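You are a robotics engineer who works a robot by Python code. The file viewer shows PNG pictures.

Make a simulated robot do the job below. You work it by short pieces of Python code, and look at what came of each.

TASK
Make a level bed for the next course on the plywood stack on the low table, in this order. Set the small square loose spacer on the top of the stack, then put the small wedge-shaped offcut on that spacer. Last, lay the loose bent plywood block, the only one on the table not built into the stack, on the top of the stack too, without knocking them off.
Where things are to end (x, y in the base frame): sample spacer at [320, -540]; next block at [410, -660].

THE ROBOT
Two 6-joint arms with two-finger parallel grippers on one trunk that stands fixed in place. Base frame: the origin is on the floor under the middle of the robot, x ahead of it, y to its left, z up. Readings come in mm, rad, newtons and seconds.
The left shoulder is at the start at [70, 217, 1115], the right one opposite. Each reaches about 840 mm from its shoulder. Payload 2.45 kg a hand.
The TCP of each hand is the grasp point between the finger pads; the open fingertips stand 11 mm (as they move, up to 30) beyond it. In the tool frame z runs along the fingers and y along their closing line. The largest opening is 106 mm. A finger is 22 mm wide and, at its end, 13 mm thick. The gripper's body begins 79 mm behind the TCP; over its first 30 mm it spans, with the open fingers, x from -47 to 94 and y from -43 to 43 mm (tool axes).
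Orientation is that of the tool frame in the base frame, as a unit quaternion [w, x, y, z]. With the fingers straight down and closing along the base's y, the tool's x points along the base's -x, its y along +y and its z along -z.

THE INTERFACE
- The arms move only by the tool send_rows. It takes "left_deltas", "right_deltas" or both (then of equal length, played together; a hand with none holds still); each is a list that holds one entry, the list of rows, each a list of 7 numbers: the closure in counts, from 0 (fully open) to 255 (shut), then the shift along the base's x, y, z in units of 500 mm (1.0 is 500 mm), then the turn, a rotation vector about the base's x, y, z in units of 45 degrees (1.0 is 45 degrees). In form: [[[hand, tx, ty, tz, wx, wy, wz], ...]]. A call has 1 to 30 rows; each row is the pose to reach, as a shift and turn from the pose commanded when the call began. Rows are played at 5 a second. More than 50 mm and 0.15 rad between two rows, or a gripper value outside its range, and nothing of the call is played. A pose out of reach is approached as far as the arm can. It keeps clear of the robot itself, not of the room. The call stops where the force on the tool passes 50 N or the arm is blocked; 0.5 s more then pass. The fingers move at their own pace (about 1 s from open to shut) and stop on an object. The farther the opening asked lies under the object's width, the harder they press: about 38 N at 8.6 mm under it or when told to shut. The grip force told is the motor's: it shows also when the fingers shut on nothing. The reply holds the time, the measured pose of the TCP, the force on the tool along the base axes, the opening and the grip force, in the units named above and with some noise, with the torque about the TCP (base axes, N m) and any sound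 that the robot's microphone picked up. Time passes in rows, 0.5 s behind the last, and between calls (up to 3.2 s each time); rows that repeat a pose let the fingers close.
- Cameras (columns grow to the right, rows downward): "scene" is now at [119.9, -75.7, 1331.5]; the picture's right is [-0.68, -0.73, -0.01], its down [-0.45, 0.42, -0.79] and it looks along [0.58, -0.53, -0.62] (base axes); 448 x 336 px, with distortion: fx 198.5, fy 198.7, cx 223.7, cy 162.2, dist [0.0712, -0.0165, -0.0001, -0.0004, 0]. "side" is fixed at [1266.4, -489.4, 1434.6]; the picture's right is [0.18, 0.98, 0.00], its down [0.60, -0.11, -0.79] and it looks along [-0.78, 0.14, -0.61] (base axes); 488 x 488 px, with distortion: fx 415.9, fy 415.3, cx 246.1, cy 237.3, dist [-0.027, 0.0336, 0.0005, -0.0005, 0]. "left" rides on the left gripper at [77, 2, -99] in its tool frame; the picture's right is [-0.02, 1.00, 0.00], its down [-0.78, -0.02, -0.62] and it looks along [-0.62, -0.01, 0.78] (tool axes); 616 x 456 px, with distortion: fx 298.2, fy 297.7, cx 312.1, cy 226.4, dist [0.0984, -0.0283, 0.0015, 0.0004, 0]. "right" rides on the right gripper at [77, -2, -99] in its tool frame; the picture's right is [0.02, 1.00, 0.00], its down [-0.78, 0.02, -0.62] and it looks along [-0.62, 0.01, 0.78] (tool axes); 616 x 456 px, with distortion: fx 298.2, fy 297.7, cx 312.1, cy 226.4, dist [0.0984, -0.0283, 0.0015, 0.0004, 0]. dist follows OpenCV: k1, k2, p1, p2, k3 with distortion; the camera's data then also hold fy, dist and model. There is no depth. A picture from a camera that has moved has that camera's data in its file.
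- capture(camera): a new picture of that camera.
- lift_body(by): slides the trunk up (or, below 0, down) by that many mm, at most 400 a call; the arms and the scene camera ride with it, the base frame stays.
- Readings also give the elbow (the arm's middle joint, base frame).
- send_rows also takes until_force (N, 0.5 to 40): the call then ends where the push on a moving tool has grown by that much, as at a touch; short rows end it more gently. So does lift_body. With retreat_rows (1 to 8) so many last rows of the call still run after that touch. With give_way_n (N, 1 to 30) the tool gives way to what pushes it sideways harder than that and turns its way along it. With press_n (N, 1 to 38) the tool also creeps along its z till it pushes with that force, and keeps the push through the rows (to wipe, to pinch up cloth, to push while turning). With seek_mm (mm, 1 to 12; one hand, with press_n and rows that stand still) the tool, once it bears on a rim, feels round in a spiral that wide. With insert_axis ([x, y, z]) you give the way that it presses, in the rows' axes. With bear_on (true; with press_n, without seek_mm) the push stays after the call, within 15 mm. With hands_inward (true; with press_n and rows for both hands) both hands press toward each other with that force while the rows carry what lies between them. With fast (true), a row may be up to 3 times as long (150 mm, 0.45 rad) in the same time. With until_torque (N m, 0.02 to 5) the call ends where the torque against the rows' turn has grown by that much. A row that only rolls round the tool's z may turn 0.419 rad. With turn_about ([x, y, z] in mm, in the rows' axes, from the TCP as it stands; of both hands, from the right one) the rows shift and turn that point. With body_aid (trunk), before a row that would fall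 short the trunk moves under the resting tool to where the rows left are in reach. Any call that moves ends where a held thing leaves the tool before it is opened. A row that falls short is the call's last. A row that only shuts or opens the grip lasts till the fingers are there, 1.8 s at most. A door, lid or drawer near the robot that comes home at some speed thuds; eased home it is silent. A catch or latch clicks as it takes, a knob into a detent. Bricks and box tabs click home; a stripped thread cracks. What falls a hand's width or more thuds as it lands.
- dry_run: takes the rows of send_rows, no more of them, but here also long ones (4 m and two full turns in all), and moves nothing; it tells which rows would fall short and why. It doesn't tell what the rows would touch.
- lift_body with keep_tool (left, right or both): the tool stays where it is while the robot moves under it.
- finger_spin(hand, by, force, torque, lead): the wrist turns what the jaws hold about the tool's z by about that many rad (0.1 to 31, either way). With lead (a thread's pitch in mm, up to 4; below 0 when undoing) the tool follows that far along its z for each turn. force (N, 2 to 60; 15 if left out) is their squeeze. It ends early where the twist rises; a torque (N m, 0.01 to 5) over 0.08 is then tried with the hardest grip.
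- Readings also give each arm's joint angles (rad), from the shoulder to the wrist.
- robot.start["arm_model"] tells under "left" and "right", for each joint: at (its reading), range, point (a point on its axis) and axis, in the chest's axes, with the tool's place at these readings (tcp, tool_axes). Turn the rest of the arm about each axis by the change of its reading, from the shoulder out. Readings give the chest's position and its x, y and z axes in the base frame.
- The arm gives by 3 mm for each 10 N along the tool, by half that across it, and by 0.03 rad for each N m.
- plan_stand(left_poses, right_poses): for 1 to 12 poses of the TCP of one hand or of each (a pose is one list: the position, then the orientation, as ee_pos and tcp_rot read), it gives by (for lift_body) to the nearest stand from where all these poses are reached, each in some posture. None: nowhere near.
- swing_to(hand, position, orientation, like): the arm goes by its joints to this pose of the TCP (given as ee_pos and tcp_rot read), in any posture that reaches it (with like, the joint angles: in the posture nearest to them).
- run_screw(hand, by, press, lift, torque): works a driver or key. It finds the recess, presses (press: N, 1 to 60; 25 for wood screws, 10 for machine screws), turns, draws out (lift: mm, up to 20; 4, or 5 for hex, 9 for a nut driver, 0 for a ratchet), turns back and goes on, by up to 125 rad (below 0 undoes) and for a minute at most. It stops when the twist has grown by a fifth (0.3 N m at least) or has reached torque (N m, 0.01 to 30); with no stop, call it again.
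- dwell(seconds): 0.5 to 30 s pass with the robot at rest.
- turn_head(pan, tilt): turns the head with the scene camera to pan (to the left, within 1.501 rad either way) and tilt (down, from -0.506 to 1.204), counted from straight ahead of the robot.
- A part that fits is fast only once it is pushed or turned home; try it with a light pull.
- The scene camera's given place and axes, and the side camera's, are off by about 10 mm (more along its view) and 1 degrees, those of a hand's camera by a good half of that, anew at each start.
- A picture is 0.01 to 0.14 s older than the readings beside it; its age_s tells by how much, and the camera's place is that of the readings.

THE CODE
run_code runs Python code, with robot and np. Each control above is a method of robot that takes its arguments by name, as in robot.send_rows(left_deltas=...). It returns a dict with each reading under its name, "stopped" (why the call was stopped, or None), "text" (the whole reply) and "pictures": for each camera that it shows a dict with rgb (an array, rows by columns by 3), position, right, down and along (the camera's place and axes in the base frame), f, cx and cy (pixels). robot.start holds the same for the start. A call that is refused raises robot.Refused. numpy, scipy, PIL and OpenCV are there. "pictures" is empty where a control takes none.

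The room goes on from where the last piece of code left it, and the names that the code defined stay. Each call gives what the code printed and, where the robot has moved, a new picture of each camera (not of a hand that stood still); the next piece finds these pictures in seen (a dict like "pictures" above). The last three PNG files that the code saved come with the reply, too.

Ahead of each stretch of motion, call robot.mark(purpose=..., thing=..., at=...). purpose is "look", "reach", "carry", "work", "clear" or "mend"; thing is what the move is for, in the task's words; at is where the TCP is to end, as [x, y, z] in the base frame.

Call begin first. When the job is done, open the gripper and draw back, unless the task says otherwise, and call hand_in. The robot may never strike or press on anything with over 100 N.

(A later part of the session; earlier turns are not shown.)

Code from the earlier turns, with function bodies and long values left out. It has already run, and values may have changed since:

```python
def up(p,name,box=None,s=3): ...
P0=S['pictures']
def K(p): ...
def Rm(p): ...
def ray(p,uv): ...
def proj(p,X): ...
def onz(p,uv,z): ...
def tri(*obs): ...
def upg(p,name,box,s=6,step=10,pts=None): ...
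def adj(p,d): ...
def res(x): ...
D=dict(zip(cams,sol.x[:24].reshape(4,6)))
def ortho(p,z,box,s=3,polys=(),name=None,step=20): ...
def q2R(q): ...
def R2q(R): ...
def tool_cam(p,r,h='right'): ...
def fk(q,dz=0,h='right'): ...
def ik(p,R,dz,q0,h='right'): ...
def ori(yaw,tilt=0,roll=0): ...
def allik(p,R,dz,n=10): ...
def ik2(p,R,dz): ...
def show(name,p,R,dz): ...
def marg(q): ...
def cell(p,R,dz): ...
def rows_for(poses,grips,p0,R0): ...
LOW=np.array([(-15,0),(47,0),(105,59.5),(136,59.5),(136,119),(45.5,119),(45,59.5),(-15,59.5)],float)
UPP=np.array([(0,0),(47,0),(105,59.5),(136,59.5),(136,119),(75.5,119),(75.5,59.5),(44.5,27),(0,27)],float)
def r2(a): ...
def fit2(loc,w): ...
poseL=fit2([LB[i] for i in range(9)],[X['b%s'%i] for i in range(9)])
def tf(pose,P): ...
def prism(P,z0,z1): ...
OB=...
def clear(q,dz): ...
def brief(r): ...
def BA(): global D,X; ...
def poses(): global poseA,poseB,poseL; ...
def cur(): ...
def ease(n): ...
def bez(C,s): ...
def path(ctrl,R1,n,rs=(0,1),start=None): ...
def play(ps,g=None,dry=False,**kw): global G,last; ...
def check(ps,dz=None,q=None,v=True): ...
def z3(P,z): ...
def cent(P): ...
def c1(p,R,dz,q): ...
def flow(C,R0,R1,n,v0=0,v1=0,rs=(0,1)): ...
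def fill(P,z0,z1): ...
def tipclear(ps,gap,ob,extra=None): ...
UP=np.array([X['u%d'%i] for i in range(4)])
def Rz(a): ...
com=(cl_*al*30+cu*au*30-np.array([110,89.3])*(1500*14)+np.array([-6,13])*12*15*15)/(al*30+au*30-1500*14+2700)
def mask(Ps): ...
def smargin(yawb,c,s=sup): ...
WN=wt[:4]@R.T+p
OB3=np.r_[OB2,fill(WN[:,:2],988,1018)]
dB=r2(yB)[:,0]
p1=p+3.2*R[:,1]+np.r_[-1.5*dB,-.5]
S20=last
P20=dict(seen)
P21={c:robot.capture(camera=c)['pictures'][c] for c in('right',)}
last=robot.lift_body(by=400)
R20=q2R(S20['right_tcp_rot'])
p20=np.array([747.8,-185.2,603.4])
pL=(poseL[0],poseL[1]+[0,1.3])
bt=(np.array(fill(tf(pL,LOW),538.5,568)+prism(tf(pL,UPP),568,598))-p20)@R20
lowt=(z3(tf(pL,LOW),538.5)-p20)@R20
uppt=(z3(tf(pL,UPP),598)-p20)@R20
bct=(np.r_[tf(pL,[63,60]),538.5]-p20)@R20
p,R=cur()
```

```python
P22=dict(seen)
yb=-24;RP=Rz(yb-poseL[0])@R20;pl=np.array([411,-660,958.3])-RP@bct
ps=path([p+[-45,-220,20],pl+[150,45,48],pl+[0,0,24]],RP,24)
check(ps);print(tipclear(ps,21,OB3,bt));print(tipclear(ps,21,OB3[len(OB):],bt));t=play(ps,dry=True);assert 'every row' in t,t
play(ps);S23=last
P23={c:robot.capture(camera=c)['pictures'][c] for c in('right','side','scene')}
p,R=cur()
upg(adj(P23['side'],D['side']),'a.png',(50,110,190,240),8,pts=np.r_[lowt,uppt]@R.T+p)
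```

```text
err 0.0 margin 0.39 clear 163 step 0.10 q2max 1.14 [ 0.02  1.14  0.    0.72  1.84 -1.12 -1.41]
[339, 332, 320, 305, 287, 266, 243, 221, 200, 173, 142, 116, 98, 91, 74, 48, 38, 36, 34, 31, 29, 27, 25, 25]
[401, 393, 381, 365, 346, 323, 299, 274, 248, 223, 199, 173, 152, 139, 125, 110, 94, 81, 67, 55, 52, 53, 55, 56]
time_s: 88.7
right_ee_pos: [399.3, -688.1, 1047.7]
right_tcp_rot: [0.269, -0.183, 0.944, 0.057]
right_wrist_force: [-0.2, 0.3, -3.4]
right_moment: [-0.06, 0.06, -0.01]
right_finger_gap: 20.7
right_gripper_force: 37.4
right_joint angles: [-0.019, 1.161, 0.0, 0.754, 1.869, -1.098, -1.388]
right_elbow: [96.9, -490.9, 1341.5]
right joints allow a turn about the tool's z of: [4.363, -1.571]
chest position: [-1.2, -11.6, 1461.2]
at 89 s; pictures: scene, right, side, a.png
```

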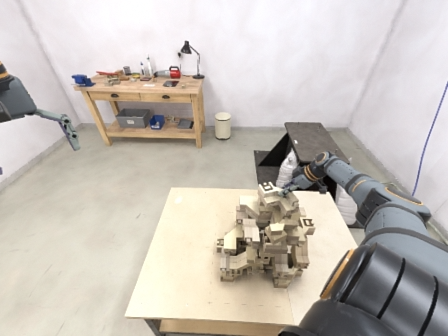

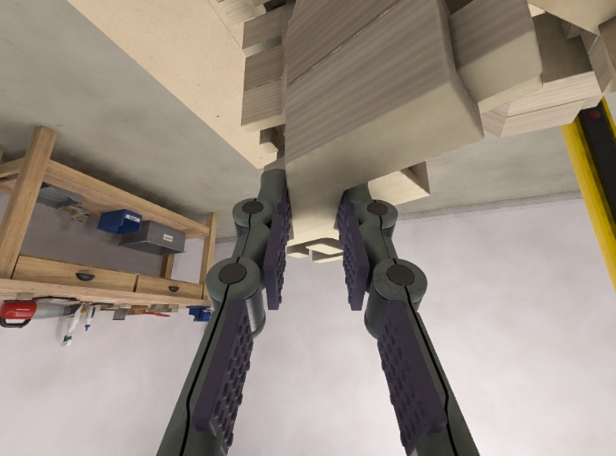

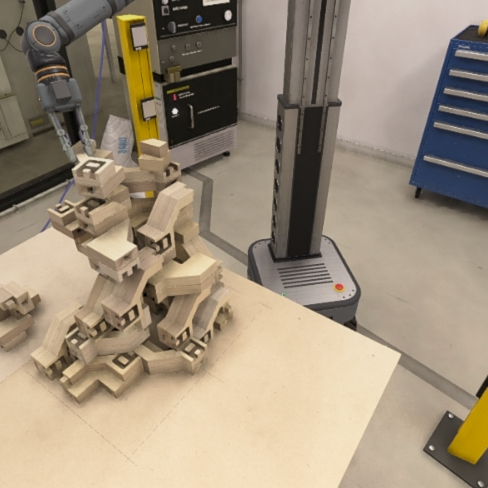

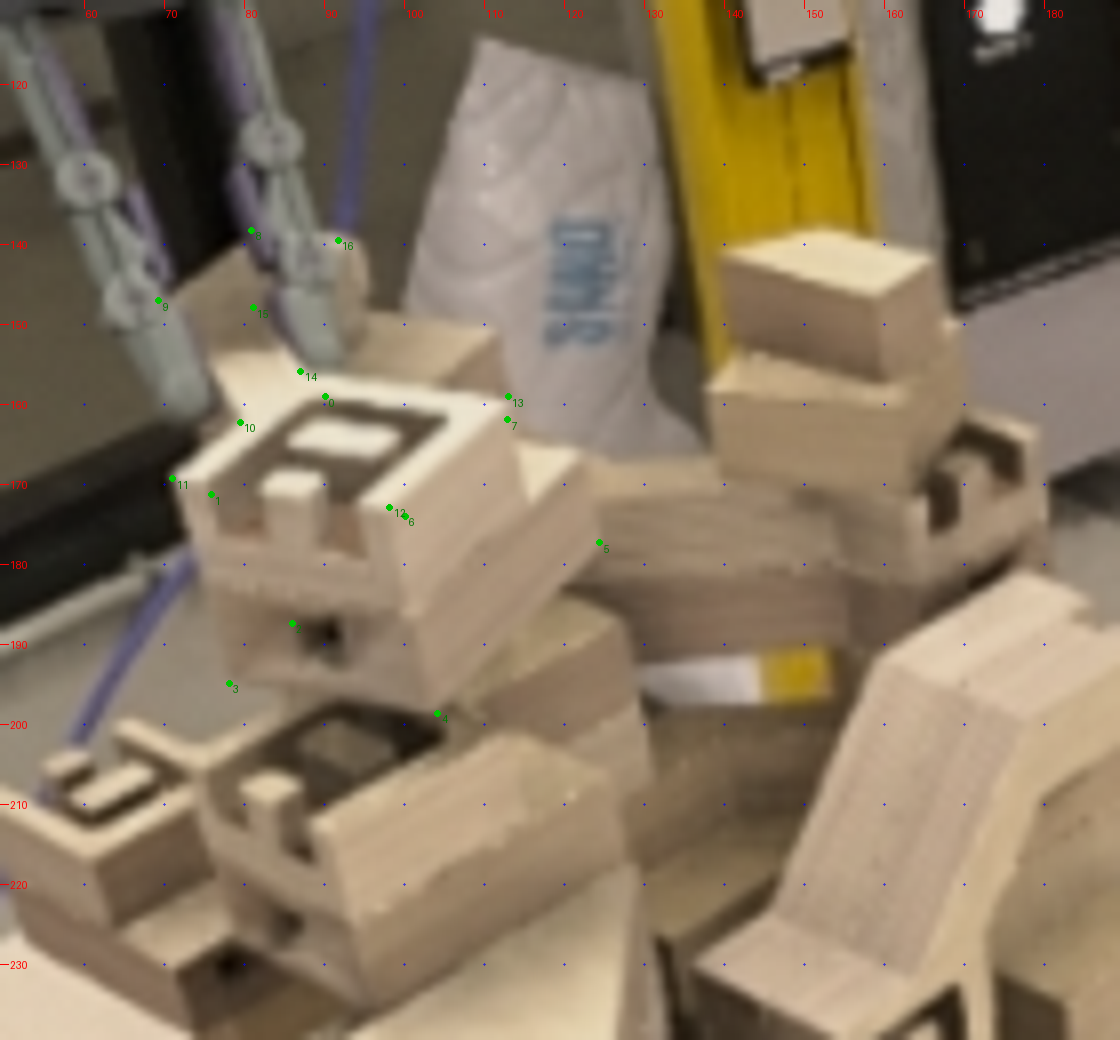

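```python
p,R=cur()
ps=[(np.r_[p[:2]+(pl[:2]-p[:2])*min(1,(i+1)/3),z],RP) for i,z in enumerate([1043,1038,1033,1029.5,1027,1025,1023.5,1022,1020.5,1019,1017.5,1016,1014.5])]
play(ps,until_force=4.5);S24=last
P24={c:robot.capture(camera=c)['pictures'][c] for c in('right','side')}
p,R=cur();print((lowt@R.T+p).round(1))
upg(adj(P24['side'],D['side']),'a.png',(50,110,190,240),8)
```

```text
time_s: 91.2
right_ee_pos: [397.4, -687.0, 1022.4]
right_tcp_rot: [0.269, -0.183, 0.944, 0.056]
right_wrist_force: [-0.6, -1.5, 1.0]
right_moment: [-0.12, 0.01, 0.02]
right_finger_gap: 20.7
right_gripper_force: 38.1
right_joint angles: [0.075, 1.087, 0.0, 0.66, 1.782, -1.11, -1.447]
right_elbow: [109.8, -481.9, 1328.3]
right joints allow a turn about the tool's z of: [4.363, -1.396]
chest position: [-1.5, -11.4, 1462.8]
stopped in row 10 (right hand): the force on the tool changed by as much as was asked; the commanded pose now lies on the row's line, as far along as the tool got
[[ 315.  -683.5  957.4]
 [ 371.6 -708.8  957.5]
 [ 448.8 -678.   957.5]
 [ 477.1 -690.6  957.6]
 [ 501.3 -636.2  957.5]
 [ 418.7 -599.4  957.4]
 [ 394.  -653.6  957.4]
 [ 339.2 -629.2  957.4]]
at 91 s; pictures: scene, right, side, a.png
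```

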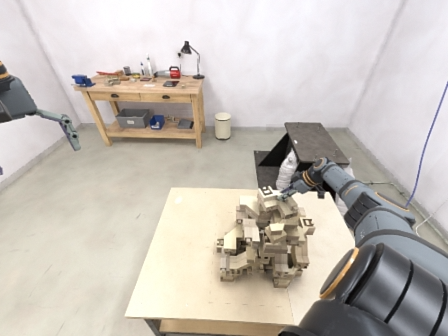

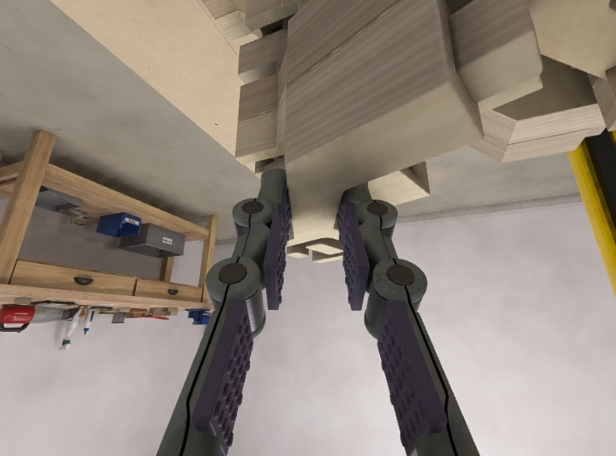

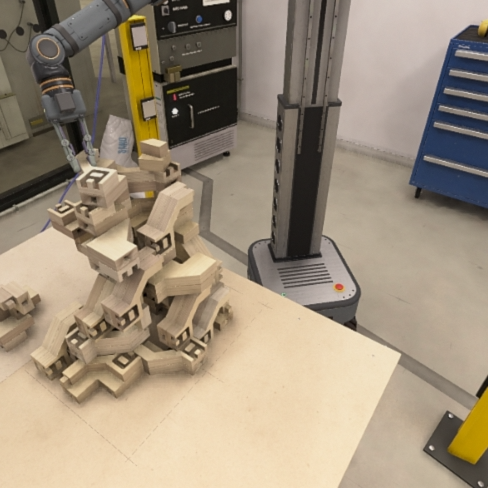

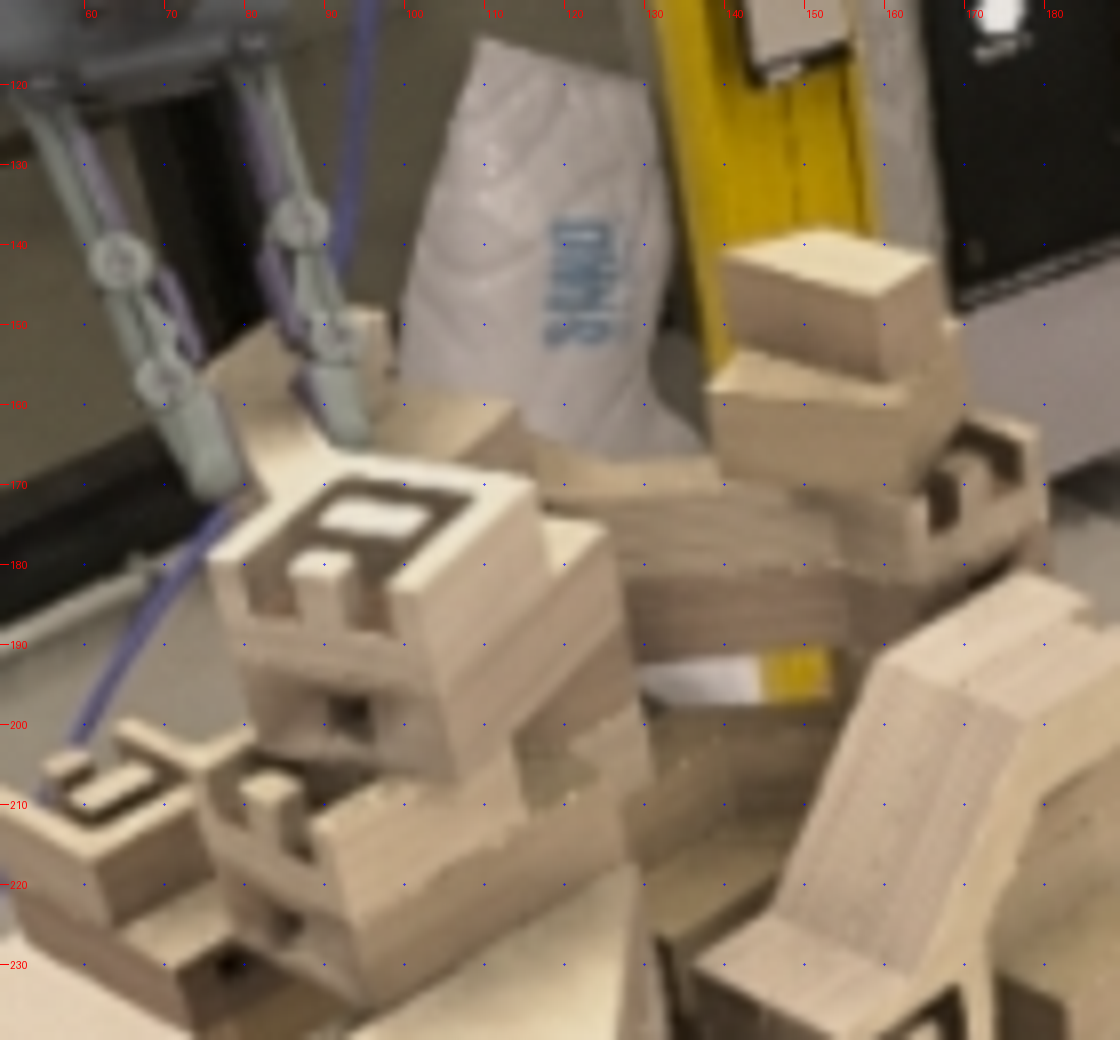

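```python
p,R=cur();OB4=np.r_[OB3,bt@R.T+p,fill((uppt@R.T+p)[:,:2],1010,1018)]
dd=r2(yb+45.9)[:,0];up1=p+np.r_[-10*dd,40]
a=[(p,R)]*3+[(p+(up1-p)*s,R) for s in(.12,.36,.67,1)]
end=np.array([385,-635,1165.])
b=flow([up1,up1+[-5,2,35],end],R,R,8,v0=13)
check(a+b);print(tipclear(a,56,OB4),tipclear(b,90,OB4));t=play(a+b,dry=True);assert 'every row' in t,t
robot.mark(purpose='clear',thing='loose bent plywood block',at=end.tolist())
play(a+b,g=[185,145,120,120,120,120,120,100,70,40,10,0,0,0,0]);S25=last
P25={c:robot.capture(camera=c)['pictures'][c] for c in('side','scene')}
fin=np.r_[uppt@R.T+p,UP,WN]
upg(adj(P25['side'],D['side']),'a.png',(50,110,190,240),8,pts=fin)
upg(adj(P25['scene'],D['scene']),'b.png',(230,170,330,260),10,pts=fin)
print('block centre',bct@R.T+p,'spacer',UP.mean(0),'wedge',cent(WN)[0])
```

```text
err 51.1 margin 0.21 clear 138 step 0.44 q2max 1.57 [-0.47  1.57  0.    0.99  2.44 -1.06 -1.31]
[9, 9, 9, 14, 17, 17, 25] [45, 55, 68, 83, 97, 109, 117, 120]
Traceback (most recent call last):
  File "code47", line 7, in <module>
    check(a+b);print(tipclear(a,56,OB4),tipclear(b,90,OB4));t=play(a+b,dry=True);assert 'every row' in t,t
                                                                                        ^^^^^^^^^^^^^^^^
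AssertionError: right hand would fall short: row 10, 11, 12, 13, 14, 15 (row 10: the arm can't take that pose from this posture; short by 21.0 mm and 0.0 rad; the last pose is in reach with the trunk moved by -350.0 mm; with body_aid the robot looks for a place from which the rows are in reach)
at 91 s; pictures: scene, side
```

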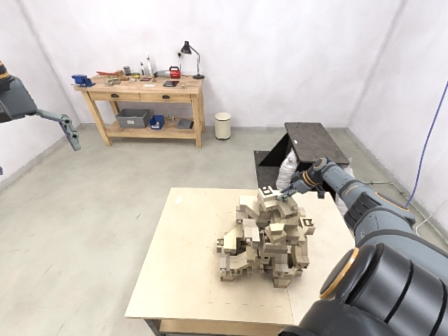

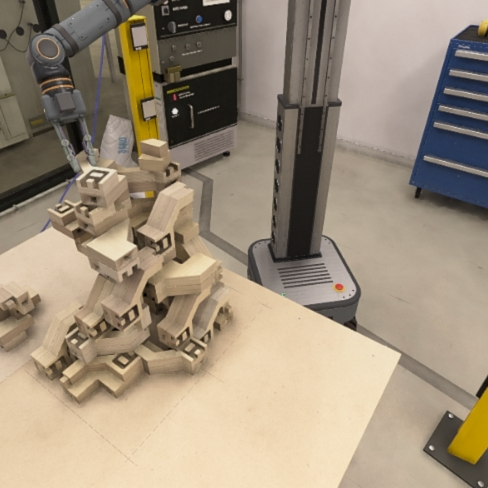

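```python
up1=p+np.r_[0*dd,40]
a=[(p,R)]*3+[(p+(up1-p)*s,R) for s in(.12,.36,.67,1)]
for end,dy in(((480,-620,1160),0),((520,-580,1160),0),((450,-640,1160),15),((560,-540,1150),0)):
    b=flow([up1,up1+[5,2,30],np.array(end,float)],R,Rz(dy)@R,9,v0=13)
    print(end);check(a+b);print(tipclear(a,56,OB4),tipclear(b,90,OB4));print(play(a+b,dry=True))
```

```text
(480, -620, 1160)
err 0.0 margin 0.54 clear 138 step 0.09 q2max 1.40 [-0.08  1.36  0.    1.17  1.86 -1.05 -0.94]
[9, 9, 9, 14, 17, 17, 24] [45, 55, 66, 76, 87, 98, 107, 113, 115]
every row is in reach
(520, -580, 1160)
err 0.0 margin 0.54 clear 138 step 0.12 q2max 1.33 [ 0.17  1.16  0.    1.22  1.52 -1.18 -0.78]
[9, 9, 9, 14, 17, 17, 24] [45, 53, 62, 74, 87, 99, 110, 119, 122]
every row is in reach
(450, -640, 1160)
err 0.0 margin 0.54 clear 138 step 0.09 q2max 1.28 [ 0.14  1.26  0.    0.94  1.78 -1.35 -1.33]
[9, 9, 9, 14, 17, 17, 24] [45, 55, 66, 78, 88, 98, 107, 113, 115]
every row is in reach
(560, -540, 1150)
err 0.0 margin 0.54 clear 138 step 0.16 q2max 1.28 [ 0.34  0.97  0.    1.21  1.26 -1.27 -0.72]
[9, 9, 9, 14, 17, 17, 24] [44, 50, 58, 70, 83, 102, 121, 135, 141]
every row is in reach
at 91 s; pictures: scene, side
```

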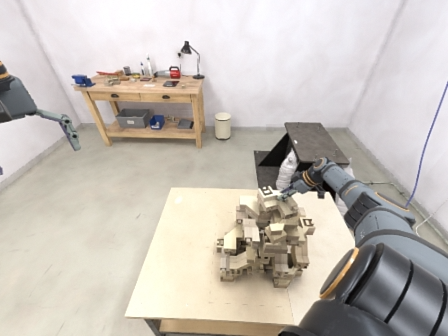

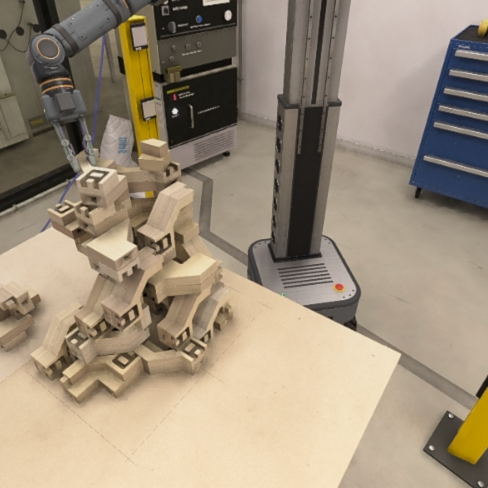

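```python
end=np.array([515,-585,1165.])
b=flow([up1,up1+[5,2,30],end],R,R,9,v0=13)
t=play(a+b,dry=True);assert 'every row' in t,t
robot.mark(purpose='clear',thing='loose bent plywood block',at=end.tolist())
play(a+b,g=[185,145,120,120,120,120,120,100,70,40,10,0,0,0,0,0]);S25=last
P25={c:robot.capture(camera=c)['pictures'][c] for c in('side','scene')}
fin=np.r_[uppt@R.T+p,UP,WN]
upg(adj(P25['side'],D['side']),'a.png',(50,110,190,240),8,pts=fin)
upg(adj(P25['scene'],D['scene']),'b.png',(230,170,330,260),10,pts=fin)
df=np.abs(P25['side']['rgb'].astype(int)-P0['side']['rgb']).max(2).clip(0,85).astype(np.uint8)*3;up(df,'c.png',s=2)
print('block centre',bct@R.T+p,'spacer',UP.mean(0),'wedge',cent(WN)[0])
```

```text
time_s: 96.7
right_ee_pos: [512.8, -582.9, 1166.5]
right_tcp_rot: [0.269, -0.184, 0.944, 0.056]
right_wrist_force: [-0.2, -0.2, -0.8]
right_moment: [-0.03, 0.0, 0.02]
right_finger_gap: 105.6
right_gripper_force: 0.1
right_joint angles: [0.099, 1.236, 0.0, 1.257, 1.595, -1.145, -0.766]
right_elbow: [108.4, -500.0, 1365.8]
right joints allow a turn about the tool's z of: [3.665, -2.094]
chest position: [-1.1, -11.1, 1462.9]
block centre [ 410.642 -660.448  957.469] spacer [ 323.277 -534.674  988.238] wedge [ 322.377 -533.356]
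at 97 s; pictures: scene, right, side, a.png, b.png, c.png
```

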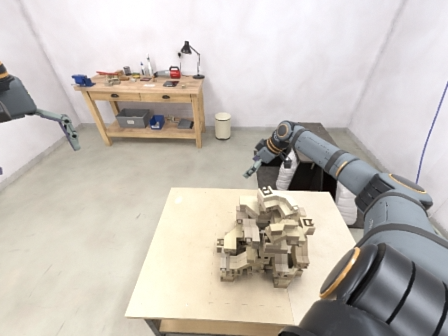

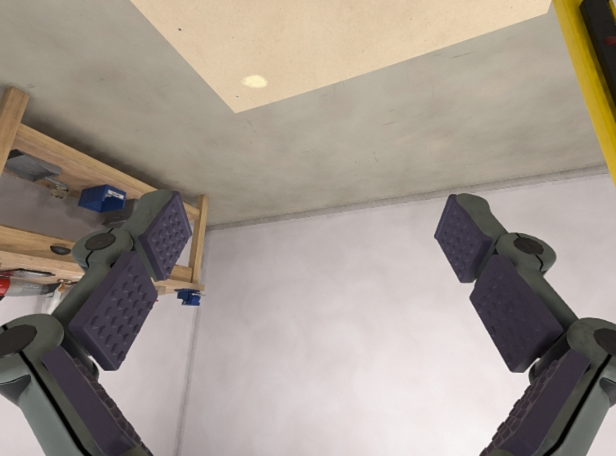

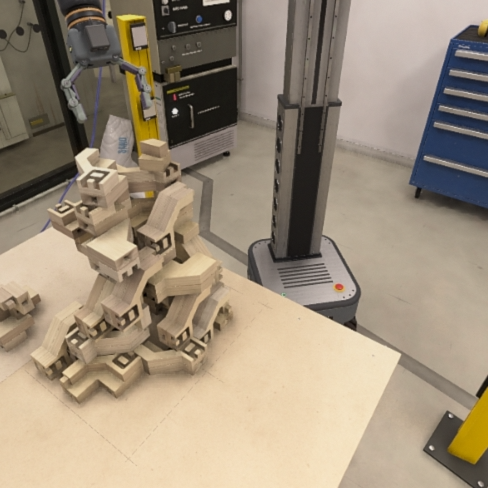

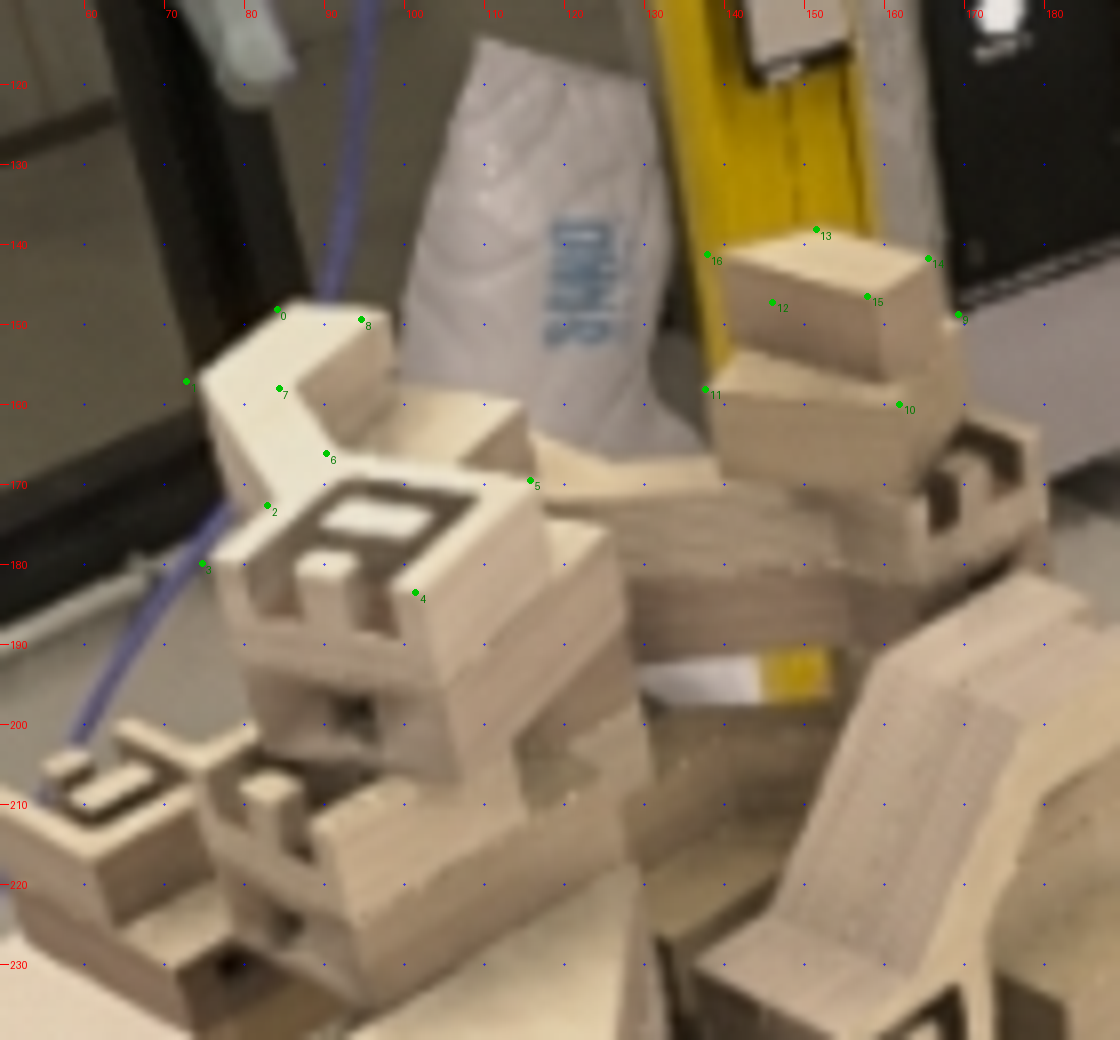

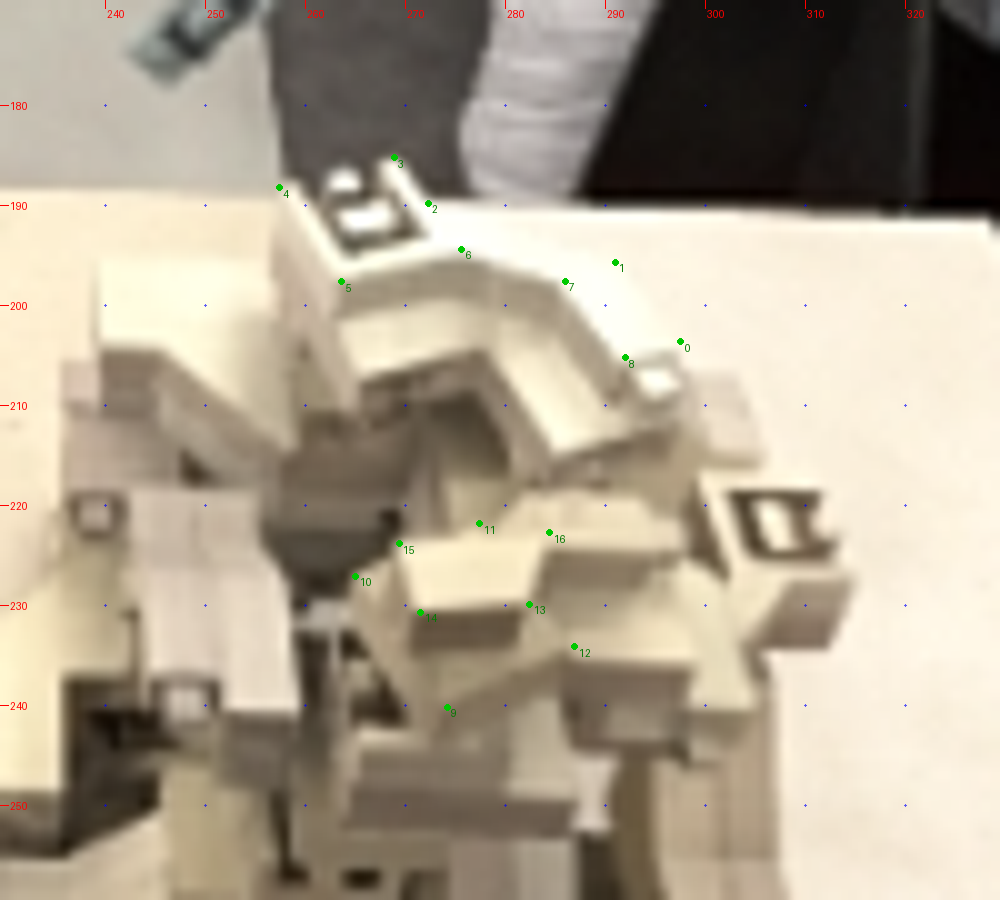

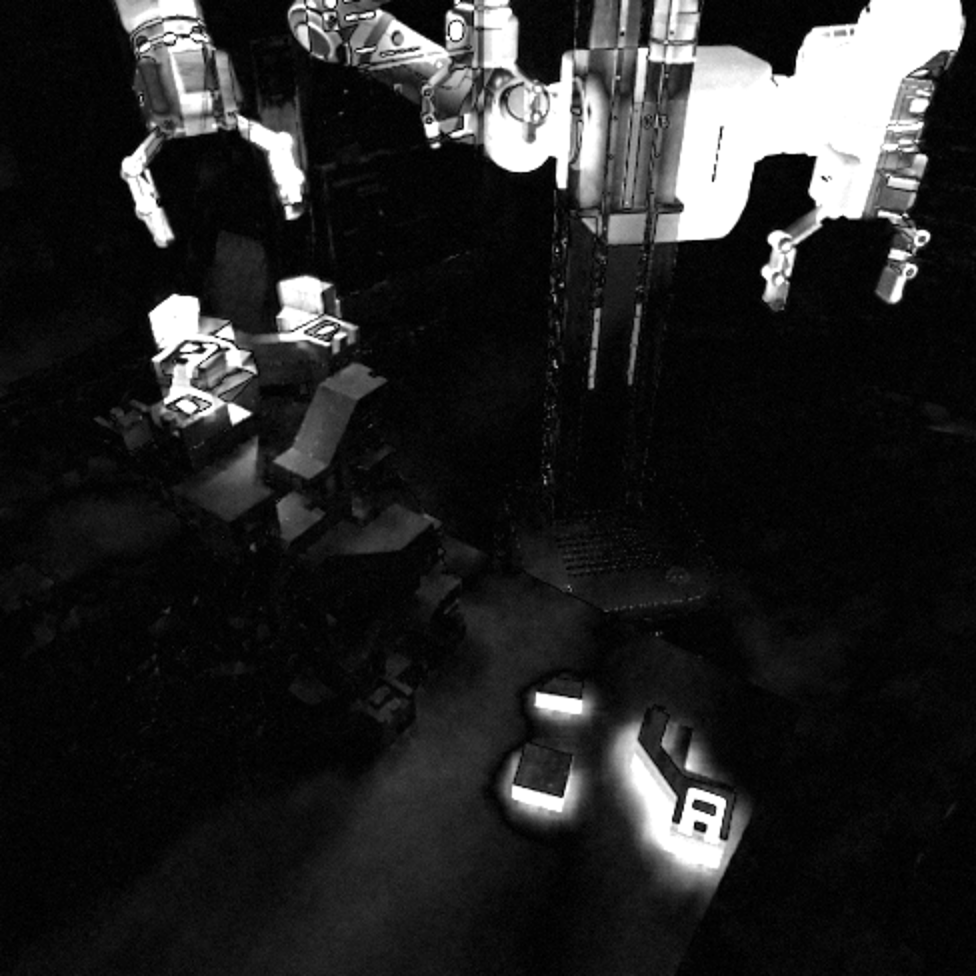

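Request:
hand_in()

```text
Handed in.
```

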